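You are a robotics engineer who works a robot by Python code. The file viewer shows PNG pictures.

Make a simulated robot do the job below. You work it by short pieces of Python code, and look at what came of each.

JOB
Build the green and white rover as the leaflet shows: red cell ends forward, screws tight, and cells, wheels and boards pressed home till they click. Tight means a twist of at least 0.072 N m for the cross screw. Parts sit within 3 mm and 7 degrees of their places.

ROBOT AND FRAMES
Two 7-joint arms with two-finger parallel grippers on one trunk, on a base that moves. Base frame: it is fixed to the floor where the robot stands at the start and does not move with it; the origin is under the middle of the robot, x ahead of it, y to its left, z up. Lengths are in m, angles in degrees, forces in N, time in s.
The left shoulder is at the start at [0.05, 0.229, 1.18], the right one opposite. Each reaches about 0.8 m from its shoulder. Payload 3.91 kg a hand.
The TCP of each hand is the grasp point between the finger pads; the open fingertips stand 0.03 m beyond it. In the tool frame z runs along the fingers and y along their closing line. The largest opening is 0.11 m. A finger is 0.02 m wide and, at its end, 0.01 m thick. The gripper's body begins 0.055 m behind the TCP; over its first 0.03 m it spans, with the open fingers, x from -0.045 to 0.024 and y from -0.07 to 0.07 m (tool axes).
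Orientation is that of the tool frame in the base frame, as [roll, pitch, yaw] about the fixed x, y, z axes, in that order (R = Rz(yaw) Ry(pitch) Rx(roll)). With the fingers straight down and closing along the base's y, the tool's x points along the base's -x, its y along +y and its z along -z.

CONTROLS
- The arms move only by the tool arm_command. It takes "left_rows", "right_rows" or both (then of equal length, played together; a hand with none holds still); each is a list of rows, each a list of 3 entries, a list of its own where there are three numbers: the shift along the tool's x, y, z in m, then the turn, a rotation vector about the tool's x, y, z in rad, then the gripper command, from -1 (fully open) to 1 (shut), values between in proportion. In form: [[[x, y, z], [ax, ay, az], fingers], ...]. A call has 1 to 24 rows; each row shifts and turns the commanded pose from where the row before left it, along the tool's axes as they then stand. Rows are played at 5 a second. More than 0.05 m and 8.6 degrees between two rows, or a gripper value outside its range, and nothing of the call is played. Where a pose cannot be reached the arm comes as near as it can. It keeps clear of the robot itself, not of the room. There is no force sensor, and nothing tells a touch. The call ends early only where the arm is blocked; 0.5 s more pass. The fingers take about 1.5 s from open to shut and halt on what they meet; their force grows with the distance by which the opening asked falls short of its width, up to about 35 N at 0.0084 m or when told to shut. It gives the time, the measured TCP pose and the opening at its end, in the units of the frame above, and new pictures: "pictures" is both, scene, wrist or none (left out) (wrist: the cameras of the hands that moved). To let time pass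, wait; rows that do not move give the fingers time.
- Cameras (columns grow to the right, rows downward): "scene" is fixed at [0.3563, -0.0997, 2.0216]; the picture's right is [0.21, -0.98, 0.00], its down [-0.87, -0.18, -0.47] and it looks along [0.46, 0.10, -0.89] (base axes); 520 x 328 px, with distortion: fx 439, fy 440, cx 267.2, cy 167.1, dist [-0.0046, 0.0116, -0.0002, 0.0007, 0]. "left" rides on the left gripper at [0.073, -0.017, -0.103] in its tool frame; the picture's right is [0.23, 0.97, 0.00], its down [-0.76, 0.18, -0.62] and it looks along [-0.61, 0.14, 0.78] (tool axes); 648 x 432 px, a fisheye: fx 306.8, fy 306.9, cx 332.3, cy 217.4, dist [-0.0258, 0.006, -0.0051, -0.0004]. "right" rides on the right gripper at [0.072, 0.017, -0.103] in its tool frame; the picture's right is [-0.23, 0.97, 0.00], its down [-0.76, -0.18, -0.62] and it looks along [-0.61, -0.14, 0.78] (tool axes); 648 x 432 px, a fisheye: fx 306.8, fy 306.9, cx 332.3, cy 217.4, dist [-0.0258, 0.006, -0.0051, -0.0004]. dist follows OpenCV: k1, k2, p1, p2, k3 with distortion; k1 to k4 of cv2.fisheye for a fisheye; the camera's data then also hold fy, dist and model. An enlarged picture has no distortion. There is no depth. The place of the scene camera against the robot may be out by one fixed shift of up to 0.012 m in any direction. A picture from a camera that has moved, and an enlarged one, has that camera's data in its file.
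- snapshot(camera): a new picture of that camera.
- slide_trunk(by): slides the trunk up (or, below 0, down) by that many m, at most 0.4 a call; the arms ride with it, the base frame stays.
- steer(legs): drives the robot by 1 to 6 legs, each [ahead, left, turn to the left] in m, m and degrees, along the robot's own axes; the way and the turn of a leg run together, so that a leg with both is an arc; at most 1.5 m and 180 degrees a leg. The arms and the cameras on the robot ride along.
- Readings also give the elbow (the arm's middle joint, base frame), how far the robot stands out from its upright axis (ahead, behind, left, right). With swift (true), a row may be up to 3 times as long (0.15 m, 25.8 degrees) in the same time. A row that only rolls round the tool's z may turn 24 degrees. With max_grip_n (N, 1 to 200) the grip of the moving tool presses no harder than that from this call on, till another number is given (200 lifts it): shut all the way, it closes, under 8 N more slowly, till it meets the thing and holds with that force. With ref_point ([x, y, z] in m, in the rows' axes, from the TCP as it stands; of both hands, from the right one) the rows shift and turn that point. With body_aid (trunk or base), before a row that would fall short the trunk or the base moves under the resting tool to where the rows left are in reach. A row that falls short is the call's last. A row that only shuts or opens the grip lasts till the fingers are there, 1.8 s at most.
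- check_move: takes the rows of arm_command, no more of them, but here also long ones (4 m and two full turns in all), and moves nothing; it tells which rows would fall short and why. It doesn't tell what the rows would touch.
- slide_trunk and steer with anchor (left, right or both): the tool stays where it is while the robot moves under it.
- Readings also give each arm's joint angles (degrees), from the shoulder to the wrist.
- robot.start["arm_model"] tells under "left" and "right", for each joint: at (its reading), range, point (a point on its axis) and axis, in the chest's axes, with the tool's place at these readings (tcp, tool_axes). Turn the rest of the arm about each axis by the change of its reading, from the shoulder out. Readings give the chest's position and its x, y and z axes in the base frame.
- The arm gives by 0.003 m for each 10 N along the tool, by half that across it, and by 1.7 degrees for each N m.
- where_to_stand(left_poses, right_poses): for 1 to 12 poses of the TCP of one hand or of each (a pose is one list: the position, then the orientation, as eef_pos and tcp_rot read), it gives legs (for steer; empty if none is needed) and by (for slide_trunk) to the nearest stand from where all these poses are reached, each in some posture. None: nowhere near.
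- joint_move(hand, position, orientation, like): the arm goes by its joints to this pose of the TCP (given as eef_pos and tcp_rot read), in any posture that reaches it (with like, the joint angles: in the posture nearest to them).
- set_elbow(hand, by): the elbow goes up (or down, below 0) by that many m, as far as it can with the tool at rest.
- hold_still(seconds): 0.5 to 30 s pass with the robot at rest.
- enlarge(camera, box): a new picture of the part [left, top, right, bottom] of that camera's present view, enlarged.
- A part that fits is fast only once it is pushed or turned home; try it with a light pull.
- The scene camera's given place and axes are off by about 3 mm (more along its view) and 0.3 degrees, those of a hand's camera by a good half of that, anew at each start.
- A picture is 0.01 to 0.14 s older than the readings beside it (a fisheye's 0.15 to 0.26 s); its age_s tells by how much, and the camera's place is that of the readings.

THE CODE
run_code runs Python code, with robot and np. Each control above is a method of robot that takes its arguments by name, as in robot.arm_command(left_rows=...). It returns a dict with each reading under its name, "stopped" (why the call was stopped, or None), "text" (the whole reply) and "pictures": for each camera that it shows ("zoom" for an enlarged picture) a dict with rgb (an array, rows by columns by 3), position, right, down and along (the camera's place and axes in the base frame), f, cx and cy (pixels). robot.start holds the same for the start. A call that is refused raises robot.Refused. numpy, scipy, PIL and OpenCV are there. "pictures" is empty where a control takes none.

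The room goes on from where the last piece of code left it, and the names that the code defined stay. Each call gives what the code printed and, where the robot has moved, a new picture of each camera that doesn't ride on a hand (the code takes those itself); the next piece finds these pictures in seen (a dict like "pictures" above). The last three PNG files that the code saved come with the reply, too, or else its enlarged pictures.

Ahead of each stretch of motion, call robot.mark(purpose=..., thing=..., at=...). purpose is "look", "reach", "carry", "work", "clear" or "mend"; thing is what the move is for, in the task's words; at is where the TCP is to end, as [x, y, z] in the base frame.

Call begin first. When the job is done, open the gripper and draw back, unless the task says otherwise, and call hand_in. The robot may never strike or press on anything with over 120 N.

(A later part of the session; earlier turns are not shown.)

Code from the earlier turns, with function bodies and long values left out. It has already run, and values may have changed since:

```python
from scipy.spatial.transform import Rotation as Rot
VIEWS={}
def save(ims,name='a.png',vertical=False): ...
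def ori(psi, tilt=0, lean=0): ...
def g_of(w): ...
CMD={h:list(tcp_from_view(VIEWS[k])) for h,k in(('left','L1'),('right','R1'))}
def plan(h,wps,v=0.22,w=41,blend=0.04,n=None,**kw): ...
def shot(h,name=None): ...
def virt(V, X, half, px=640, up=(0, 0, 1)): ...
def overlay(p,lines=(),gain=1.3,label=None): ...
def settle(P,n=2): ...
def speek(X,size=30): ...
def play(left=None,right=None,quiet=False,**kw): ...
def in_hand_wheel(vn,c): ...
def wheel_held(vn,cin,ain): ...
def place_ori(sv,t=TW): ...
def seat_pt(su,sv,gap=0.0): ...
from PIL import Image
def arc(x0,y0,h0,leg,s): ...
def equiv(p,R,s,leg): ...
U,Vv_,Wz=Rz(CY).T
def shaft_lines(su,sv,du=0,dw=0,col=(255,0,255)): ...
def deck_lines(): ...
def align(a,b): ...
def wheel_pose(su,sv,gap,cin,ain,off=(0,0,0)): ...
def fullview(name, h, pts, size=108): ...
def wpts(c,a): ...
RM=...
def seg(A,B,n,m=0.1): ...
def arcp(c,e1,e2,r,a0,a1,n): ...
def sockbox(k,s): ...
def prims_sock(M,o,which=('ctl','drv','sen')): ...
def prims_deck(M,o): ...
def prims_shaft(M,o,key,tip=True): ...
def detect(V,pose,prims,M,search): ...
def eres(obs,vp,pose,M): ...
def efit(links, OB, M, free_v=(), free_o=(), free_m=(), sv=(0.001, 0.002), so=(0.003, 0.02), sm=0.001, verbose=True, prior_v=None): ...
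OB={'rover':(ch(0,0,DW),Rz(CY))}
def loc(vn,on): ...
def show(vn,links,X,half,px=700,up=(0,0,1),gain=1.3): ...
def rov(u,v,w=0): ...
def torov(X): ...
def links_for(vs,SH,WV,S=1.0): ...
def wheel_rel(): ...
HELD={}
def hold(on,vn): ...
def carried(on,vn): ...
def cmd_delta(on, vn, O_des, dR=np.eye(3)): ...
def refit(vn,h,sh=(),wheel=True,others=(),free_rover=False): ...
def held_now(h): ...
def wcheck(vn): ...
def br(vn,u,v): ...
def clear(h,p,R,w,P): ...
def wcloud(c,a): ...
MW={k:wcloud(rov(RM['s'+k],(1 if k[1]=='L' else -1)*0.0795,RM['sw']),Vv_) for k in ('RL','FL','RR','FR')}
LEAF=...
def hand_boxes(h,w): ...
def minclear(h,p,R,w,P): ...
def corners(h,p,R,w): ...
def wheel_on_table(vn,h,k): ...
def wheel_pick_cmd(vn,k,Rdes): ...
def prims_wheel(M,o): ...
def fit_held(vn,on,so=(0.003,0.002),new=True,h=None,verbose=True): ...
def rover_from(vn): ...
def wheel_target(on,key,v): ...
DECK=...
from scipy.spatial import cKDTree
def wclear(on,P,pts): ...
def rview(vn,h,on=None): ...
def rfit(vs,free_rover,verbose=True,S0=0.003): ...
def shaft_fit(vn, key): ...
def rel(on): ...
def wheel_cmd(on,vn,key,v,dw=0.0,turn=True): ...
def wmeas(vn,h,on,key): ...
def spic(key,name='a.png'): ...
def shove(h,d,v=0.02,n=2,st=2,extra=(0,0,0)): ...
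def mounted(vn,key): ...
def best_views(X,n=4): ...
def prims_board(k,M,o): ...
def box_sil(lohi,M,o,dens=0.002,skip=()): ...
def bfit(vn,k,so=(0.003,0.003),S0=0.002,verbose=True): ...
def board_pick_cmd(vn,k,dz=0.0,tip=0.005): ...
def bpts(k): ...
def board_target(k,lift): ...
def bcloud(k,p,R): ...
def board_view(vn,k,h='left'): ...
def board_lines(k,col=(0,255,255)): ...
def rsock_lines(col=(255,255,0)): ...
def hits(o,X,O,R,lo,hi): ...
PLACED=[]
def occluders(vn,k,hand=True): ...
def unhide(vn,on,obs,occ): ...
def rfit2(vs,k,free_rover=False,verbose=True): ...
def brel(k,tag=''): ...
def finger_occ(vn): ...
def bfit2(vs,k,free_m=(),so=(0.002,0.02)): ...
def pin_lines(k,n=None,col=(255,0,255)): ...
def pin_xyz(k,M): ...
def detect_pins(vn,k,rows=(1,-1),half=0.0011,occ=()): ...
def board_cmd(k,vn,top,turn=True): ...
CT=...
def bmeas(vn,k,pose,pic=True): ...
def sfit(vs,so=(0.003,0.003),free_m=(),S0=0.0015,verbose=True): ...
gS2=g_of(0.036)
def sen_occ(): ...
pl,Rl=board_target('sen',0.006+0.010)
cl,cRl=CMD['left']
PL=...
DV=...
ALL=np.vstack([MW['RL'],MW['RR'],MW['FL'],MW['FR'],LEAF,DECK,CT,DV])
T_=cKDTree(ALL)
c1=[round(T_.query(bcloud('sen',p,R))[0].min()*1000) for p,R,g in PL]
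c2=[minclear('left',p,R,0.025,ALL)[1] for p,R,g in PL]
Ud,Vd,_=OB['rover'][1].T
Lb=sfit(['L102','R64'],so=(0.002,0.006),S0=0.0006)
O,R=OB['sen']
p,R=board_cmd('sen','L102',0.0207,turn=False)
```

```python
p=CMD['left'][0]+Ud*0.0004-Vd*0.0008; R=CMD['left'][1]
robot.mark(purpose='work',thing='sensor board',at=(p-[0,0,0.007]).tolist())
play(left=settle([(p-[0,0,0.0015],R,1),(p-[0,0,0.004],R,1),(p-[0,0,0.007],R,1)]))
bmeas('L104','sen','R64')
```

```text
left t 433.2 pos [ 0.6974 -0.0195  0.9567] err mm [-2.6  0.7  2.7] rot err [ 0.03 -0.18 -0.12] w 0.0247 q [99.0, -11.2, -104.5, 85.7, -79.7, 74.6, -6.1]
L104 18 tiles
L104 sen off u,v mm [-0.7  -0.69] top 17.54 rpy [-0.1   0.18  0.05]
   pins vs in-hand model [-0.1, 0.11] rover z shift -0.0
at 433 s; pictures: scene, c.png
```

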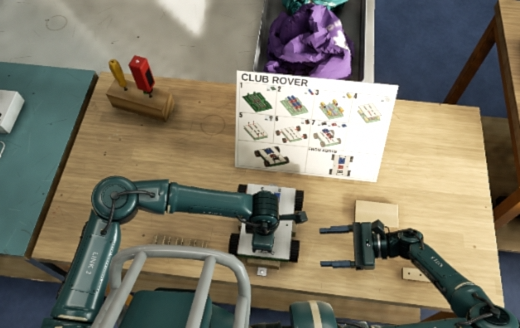

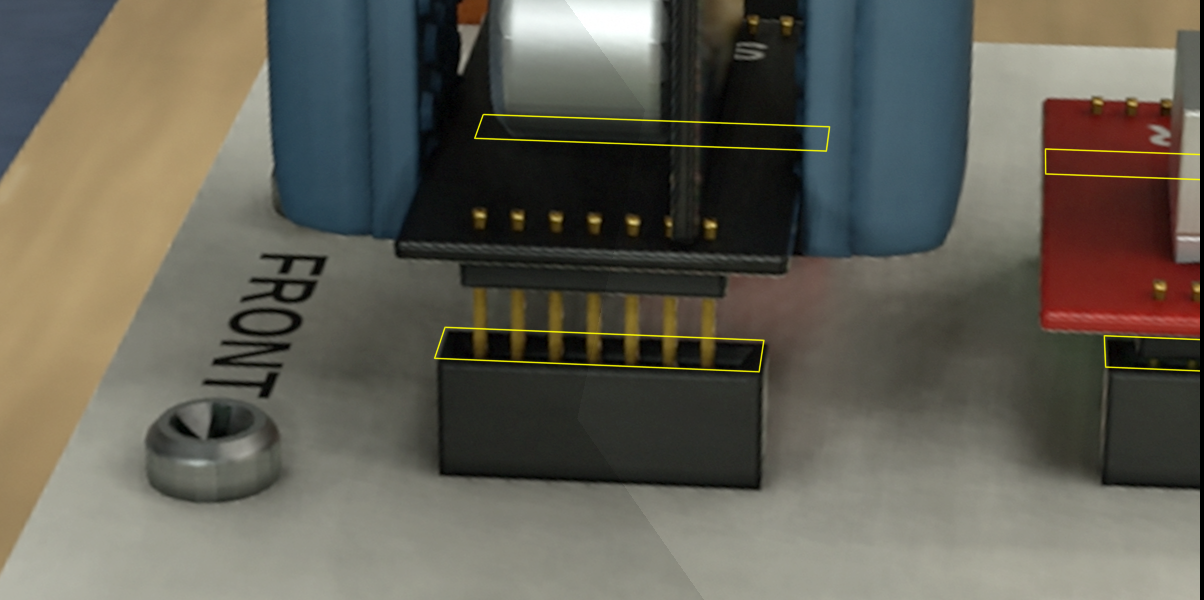

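```python
p=CMD['left'][0]+Ud*0.0008+Vd*0.0007+[0,0,0.0032]; R=CMD['left'][1]
robot.mark(purpose='work',thing='sensor board',at=p.tolist())
play(left=settle([(p,R,1)]))
bmeas('L105','sen','R64')
```

```text
left t 433.9 pos [ 0.6985 -0.0197  0.9557] err mm [-2.3 -0.2 -1.5] rot err [-0.17 -0.2  -0.12] w 0.0247 q [98.9, -11.0, -104.4, 85.8, -79.6, 74.5, -6.3]
L105 18 tiles
L105 sen off u,v mm [-0.03 -0.17] top 17.03 rpy [-0.21  0.16  0.03]
   pins vs in-hand model [-0.09, 0.1] rover z shift -0.5
at 434 s; pictures: scene, c.png
```

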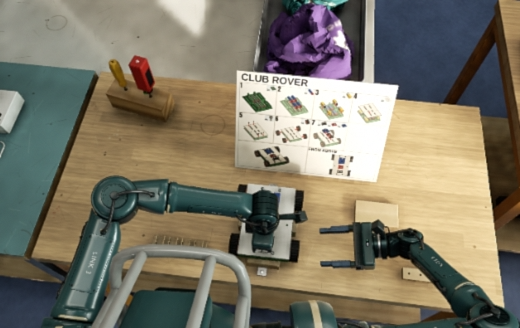

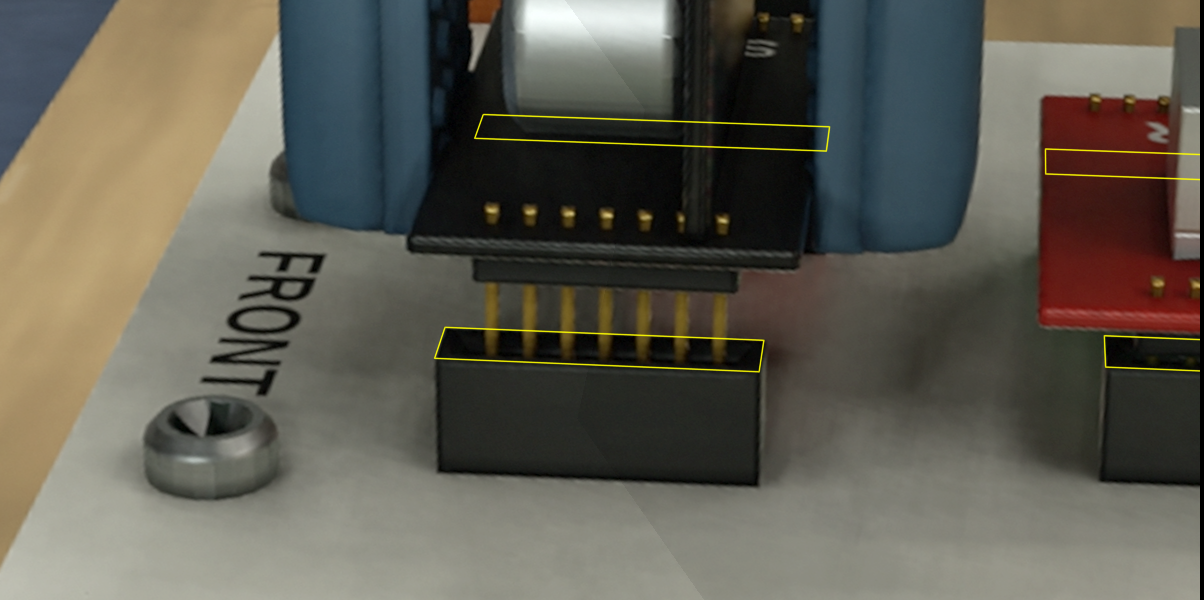

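```python
robot.mark(purpose='work',thing='sensor board',at=(CMD['left'][0]-[0,0,0.004]).tolist())
shove('left',[0,0,-0.0042],v=0.015,n=2,extra=Vd*0.0002)
bmeas('L106','sen','R64')
```

```text
left t 434.8 pos [ 0.6987 -0.0189  0.9528] err mm [-2.   0.4 -0.2] rot err [-0.08 -0.09 -0.02] w 0.0247 q [98.5, -11.1, -104.8, 85.4, -79.7, 74.3, -6.4]
L106 19 tiles
L106 sen off u,v mm [-0.05  0.12] top 13.54 rpy [-0.16  0.4   0.1 ]
   pins vs in-hand model [-0.1, 0.09] rover z shift 0.0
at 435 s; pictures: scene, c.png
```

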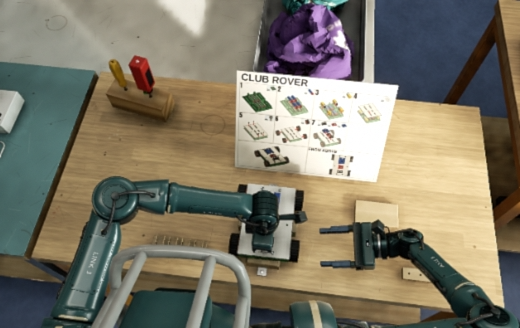

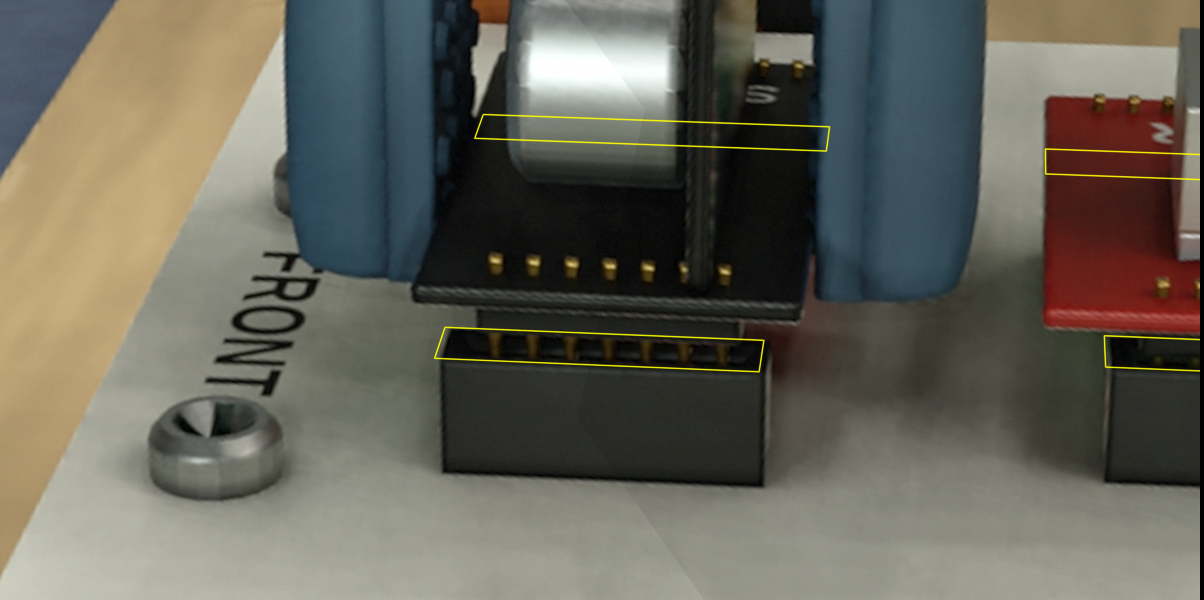

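```python
robot.mark(purpose='work',thing='sensor board',at=(CMD['left'][0]-[0,0,0.0015]).tolist())
shove('left',[0,0,-0.0079],v=0.02,n=3)
bmeas('L107','sen','R64')
```

```text
left t 435.9 pos [ 0.6971 -0.0189  0.9502] err mm [-3.6  0.4  5.1] rot err [ 0.15 -0.37 -0.02] w 0.0247 q [98.4, -11.3, -105.0, 85.4, -80.1, 74.2, -6.2]
L107 19 tiles
L107 sen off u,v mm [-0.38  0.25] top 12.51 rpy [-0.    0.02  0.1 ]
   pins vs in-hand model [-0.07, 0.09] rover z shift -1.0
at 436 s; pictures: scene, c.png
```

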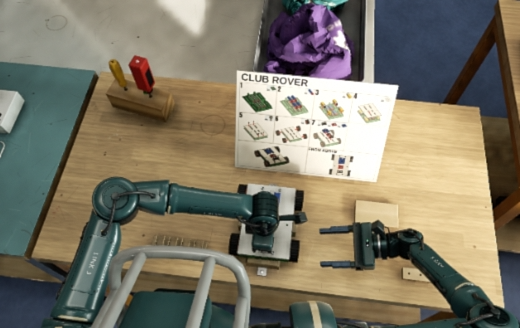

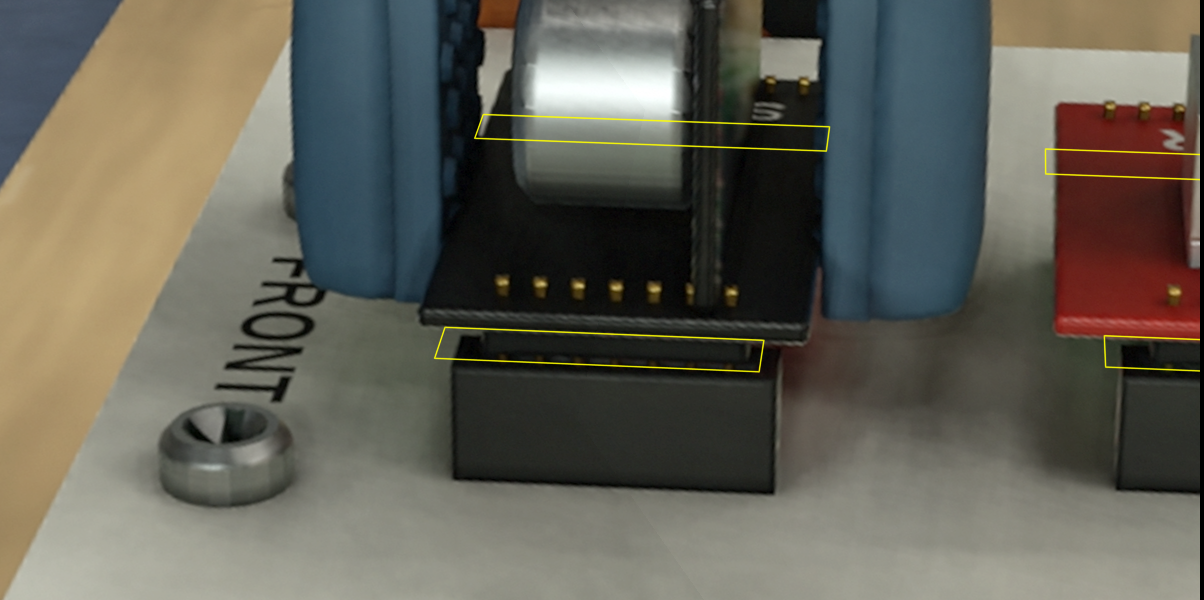

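```python
robot.mark(purpose='work',thing='sensor board',at=(CMD['left'][0]+[0,0,0.0098]).tolist())
shove('left',[0,0,0.0098],v=0.015,n=3)
bmeas('L108','sen','R64')
```

```text
left t 437.4 pos [ 0.6966 -0.0188  0.9532] err mm [-4.1  0.5 -1.7] rot err [ 0.22 -0.07 -0.22] w 0.0247 q [98.5, -11.1, -104.8, 85.6, -79.9, 74.4, -6.4]
L108 19 tiles
L108 sen off u,v mm [-0.06  0.26] top 13.02 rpy [-0.01  0.29  0.1 ]
   pins vs in-hand model [-0.08, 0.09] rover z shift 0.8
at 437 s; pictures: scene, c.png
```

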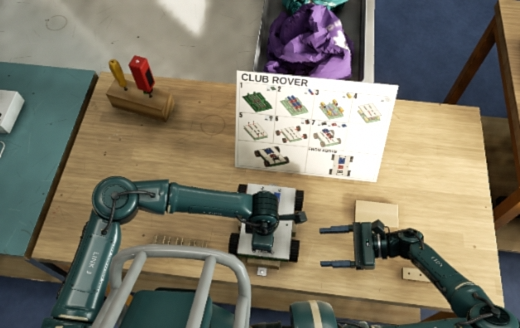

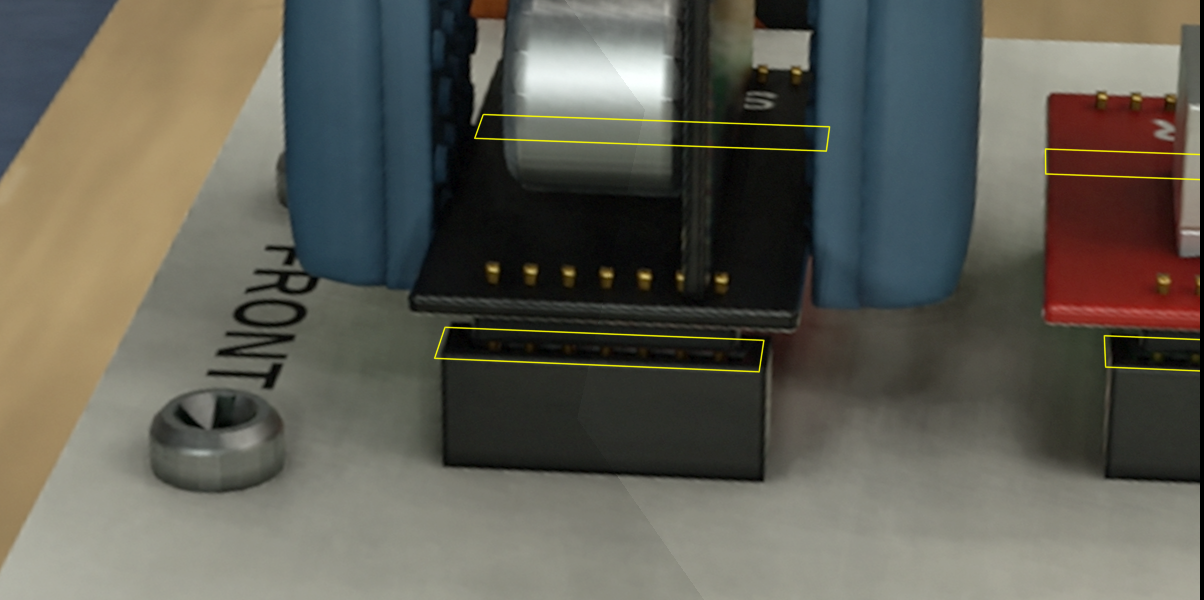

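```python
cl,cRl=CMD['left']; pn=cl-[0,0,0.0026]; gR=g_of(0.0305)
pe=np.array([0.70,0.21,1.0]); Re=ori(88,55)
robot.mark(purpose='clear',thing='sensor board',at=pe.tolist())
play(left=[(pn,cRl,1),(pn,cRl,gR)],quiet=True)
PLACED.append('sen'); OB['sen']=(rov(RM['usen'],0,0.0126),OB['rover'][1]); FREE_SOCK=()
PL=plan('left',[(pn+[0,0,0.06],cRl,gR),(np.array([0.70,0.09,1.03]),ori(92,22),g_of(0.07)),(pe,Re,-1)],v_start=0.07,start_len=0.035,blend=0.025)
PR=plan('right',[(np.array([0.70,-0.255,0.99]),ori(-80,76),-1)],n=len(PL))
SS=np.array([OB['sen'][0]+OB['sen'][1]@[x,y,z] for x in (-0.009,0.006) for y in np.linspace(-0.022,0.022,9) for z in (0.01,0.022)])
print([minclear('left',p,R,0.0305+(g-gR)/(-1-gR)*0.08,np.vstack([SS,DV,MW['FL']]))[1] for p,R,g in PL])
play(left=settle(PL),right=PR)
a_=shot('left'); b_=shot('right'); save([a_['rgb'],b_['rgb']],'a.png')
pts=[rov(u,v,w) for u in np.linspace(-0.11,0.11,27) for v in np.linspace(-0.092,0.092,17) for w in (0.035,0,-0.045)]
fullview('L109','left',pts,size=72); fullview('R65','right',pts,size=72)
save([overlay(virt(VIEWS['L109'],rov(0,0,0),(0.135,0.085),1400),[])],'b.png')
save([overlay(virt(VIEWS['R65'],rov(0,0,0),(0.135,0.08),1400),[])],'c.png')
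```

```text
[2, 3, 8, 23, 37, 52, 69, 76, 85, 100, 120, 132]
left t 441.2 pos [0.6994 0.2102 1.0004] err mm [-0.6  0.2  0.4] rot err [-0.   -0.06 -0.02] w 0.1098 q [73.0, 50.1, -80.8, 103.2, -51.3, 61.2, -69.5]
right t 441.2 pos [ 0.7009 -0.2552  0.988 ] err mm [ 0.9 -0.2 -2. ] rot err [ 0.34 -0.2   0.03] w 0.1086 q [42.1, 101.0, -78.3, 101.6, -5.9, 76.8, -125.0]
L109 19 tiles
R65 20 tiles
at 441 s; pictures: scene, a.png, b.png, c.png
```

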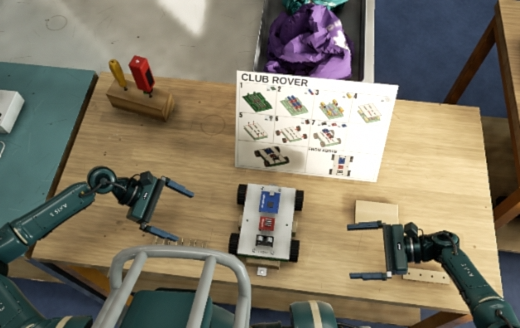

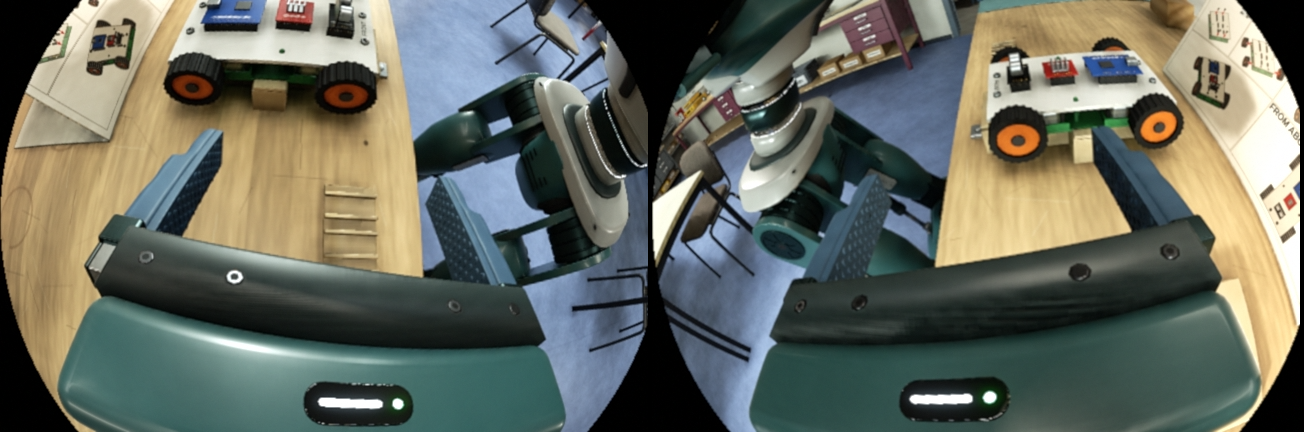

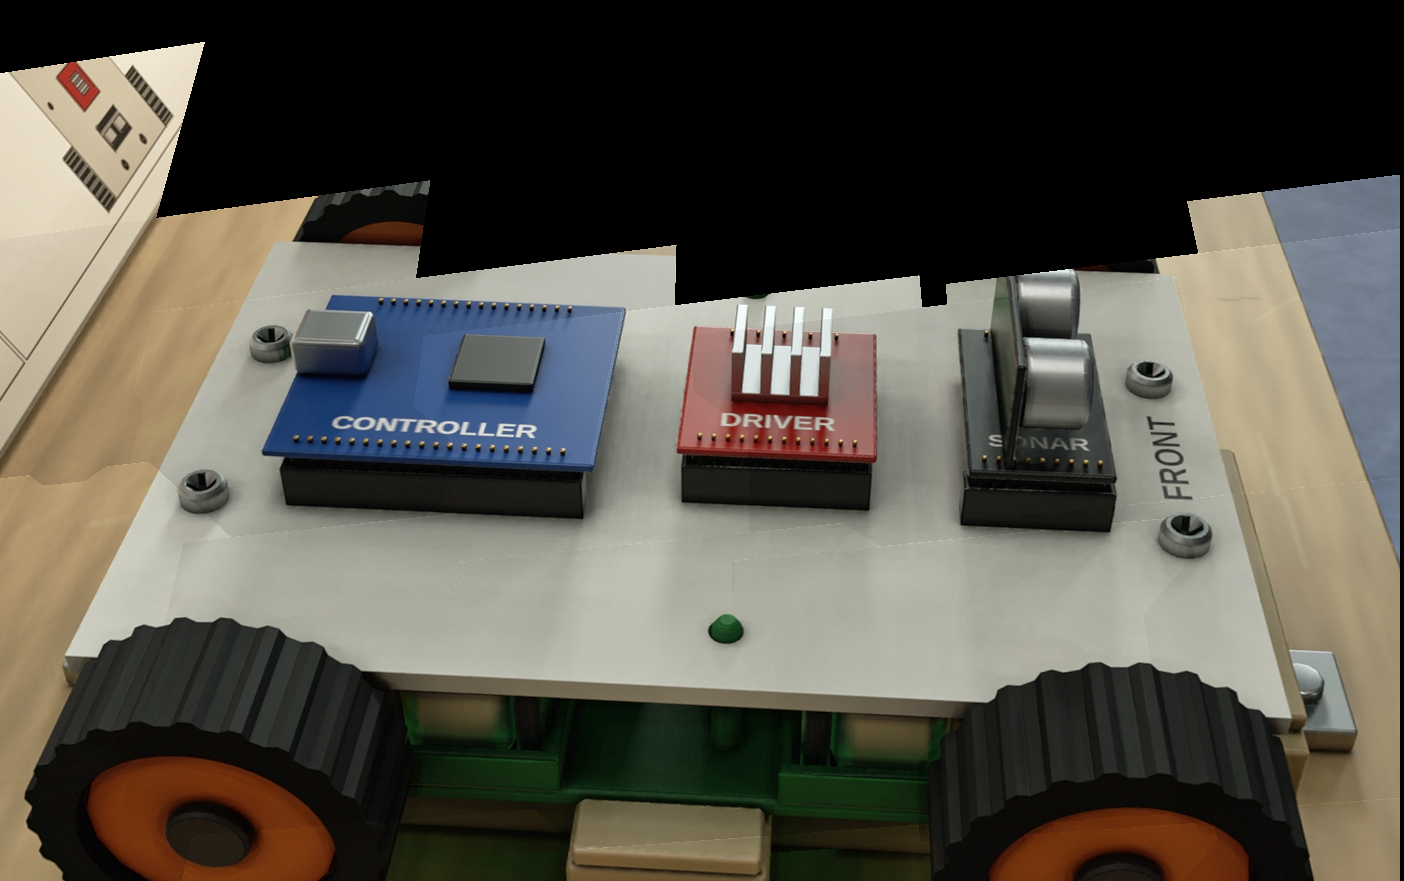

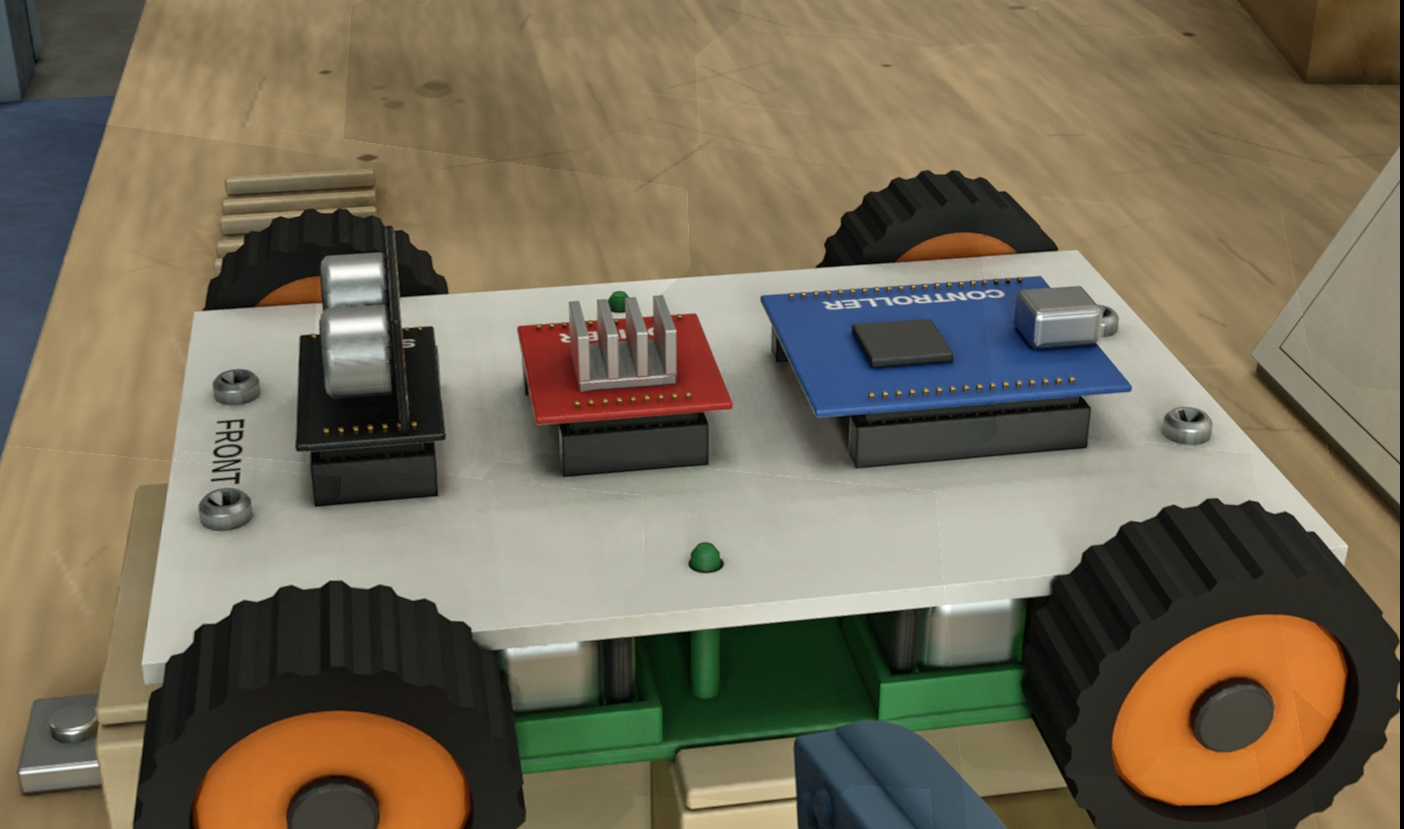

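```python
def prims_sock_low(M,o):
    out=[]
    for k in ('ctl','drv','sen'):
        s=1 if o[1]>0 else -1; L_=('L' if s>0 else 'R')+k
        out.append(dict(tag=k+'b',fn=lambda M,o,k=k,s=s,L_=L_:seg((M['u'+k]-M[L_],s*(M['v'+k]+M['hw']),0),(M['u'+k]+M[L_],s*(M['v'+k]+M['hw']),0),12),inside=np.array([M['u'+k],s*M['v'+k],0.004]),pol=1,thr=20))
        for e in (1,-1):
            uu=M['u'+k]+e*M[L_]; far=e*(o[0]-uu)>0
            out.append(dict(tag=k+'e',fn=lambda M,o,uu=uu,k=k,s=s,far=far:seg((uu,s*(M['v'+k]+(-1 if far else 1)*M['hw']),0.0005),(uu,s*(M['v'+k]+(-1 if far else 1)*M['hw']),0.005),4),inside=np.array([M['u'+k],s*M['v'+k],0.003]),pol=1,thr=15))
    return out
vs=['L109','R65']
for S in (0.0025,0.0007):
    L=[(v,'rover',detect(VIEWS[v],OB['rover'],prims_sock_low(RM,loc(v,'rover'))+[p for p in prims_deck(RM,loc(v,'rover')) if S<0.001 or (p['pol']<0 and p['tag'][-1]=='t')],RM,S)) for v in vs]
    efit(L,OB,RM,free_v=vs,free_o=['rover'],so=(0.002,0.005),verbose=False)
print('rover',OB['rover'][0],np.round(Rot.from_matrix(OB['rover'][1]).as_euler('xyz',degrees=True),2)); Ud,Vd,_=OB['rover'][1].T
for v,k in(('L109','RL'),('L109','FL'),('R65','RR'),('R65','FR')): mounted(v,k)
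for k in('ctl','drv','sen'):
    OB[k]=(rov(RM['u'+k],0,0.0126),OB['rover'][1])
    for it in range(2):
        Lp=[('L109',k,detect_pins('L109',k,rows=(1,) if k!='ctl' else (1,-1))),('R65',k,detect_pins('R65',k,rows=(-1,)))]
        efit([l for l in Lp if l[2]],OB,RM,free_o=[k],so=(0.001,0.02),verbose=False)
    brel(k)
V=speek([rov(0,0,0)],100); X=np.array([0.985,-0.21,0.90]); V2=speek([X],70)
save([overlay(virt(V,rov(0,0,0),0.135,760,up=U),[]),overlay(virt(V2,X,0.085,760,up=U),[],gain=0.9)],'a.png')
r=robot.snapshot(camera='scene'); Image.fromarray(r['pictures']['scene']['rgb']).resize((1300,820),Image.LANCZOS).save('sc.png')
```

```text
rover [ 0.7609 -0.0121  0.9142] [-0.02  0.01  5.09]
L109 mRL {'w_lip': (24, 0.01), 'w_rec': (36, 0.05), 'w_cap1': (12, 0.04)}
mRL in rover mm [ 71.36  68.67 -14.88] axis [ 0.12 57.27 -1.58]
sd [0.2  0.3  0.42 0.27 2.84 0.13]
L109 mFL {'w_lip': (24, 0.02), 'w_rec': (36, 0.05), 'w_cap1': (12, 0.04)}
mFL in rover mm [-72.35  68.41 -15.15] axis [-0.01 57.28 -1.47]
sd [0.08 0.32 0.42 0.28 2.84 0.13]
R65 mRR {'w_lip': (24, 0.01), 'w_rec': (36, 0.05), 'w_cap1': (12, 0.07)}
mRR in rover mm [ 70.6  -68.93 -14.16] axis [ -0.01 -57.27  -1.66]
sd [0.21 0.4  0.35 0.28 2.84 0.15]
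R65 mFR {'w_lip': (24, 0.01), 'w_rec': (36, 0.06), 'w_cap1': (12, 0.04)}
mFR in rover mm [-72.33 -68.   -15.22] axis [  0.1  -57.28  -1.26]
sd [0.08 0.39 0.36 0.3  2.84 0.15]
 ctl off u,v mm [0.04 0.09] top 12.96 rpy [ 0.33 -0.1  -0.28]
 drv off u,v mm [-0.01 -0.51] top 13.23 rpy [-0.2  -0.02 -0.25]
 sen off u,v mm [ 0.02 -0.23] top 13.14 rpy [ 0.19  0.   -0.16]
at 441 s; pictures: a.png, sc.png
```

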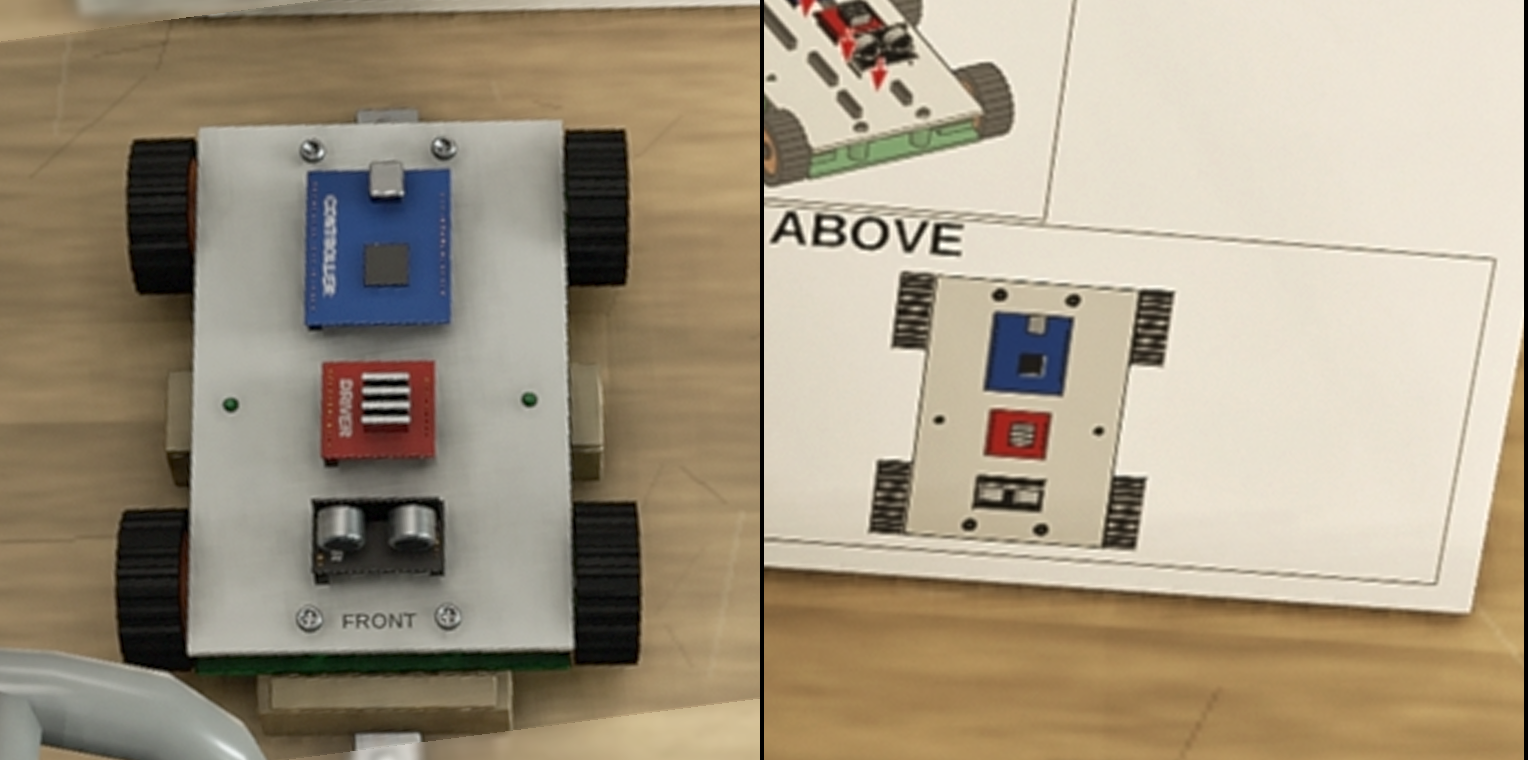

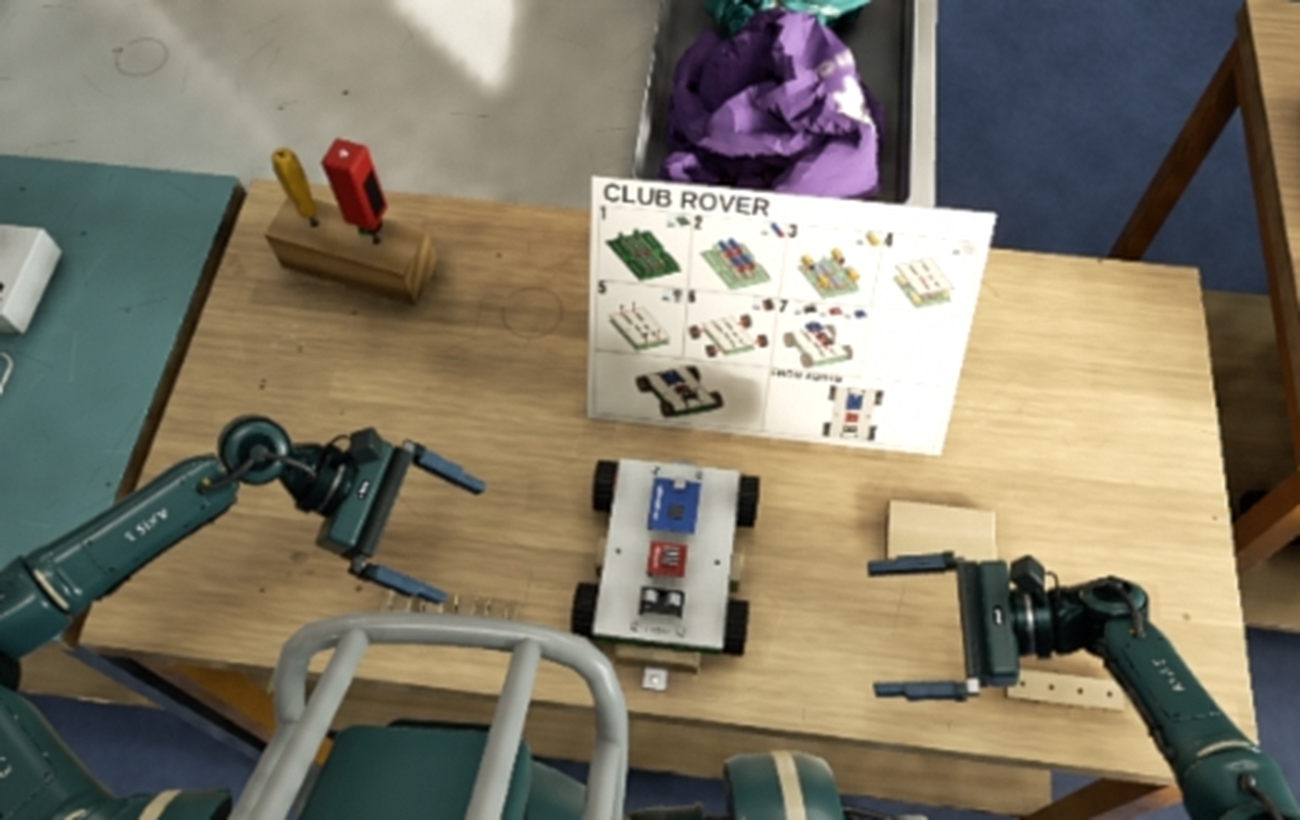

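Request:
hand_in()

```text
Handed in.
```

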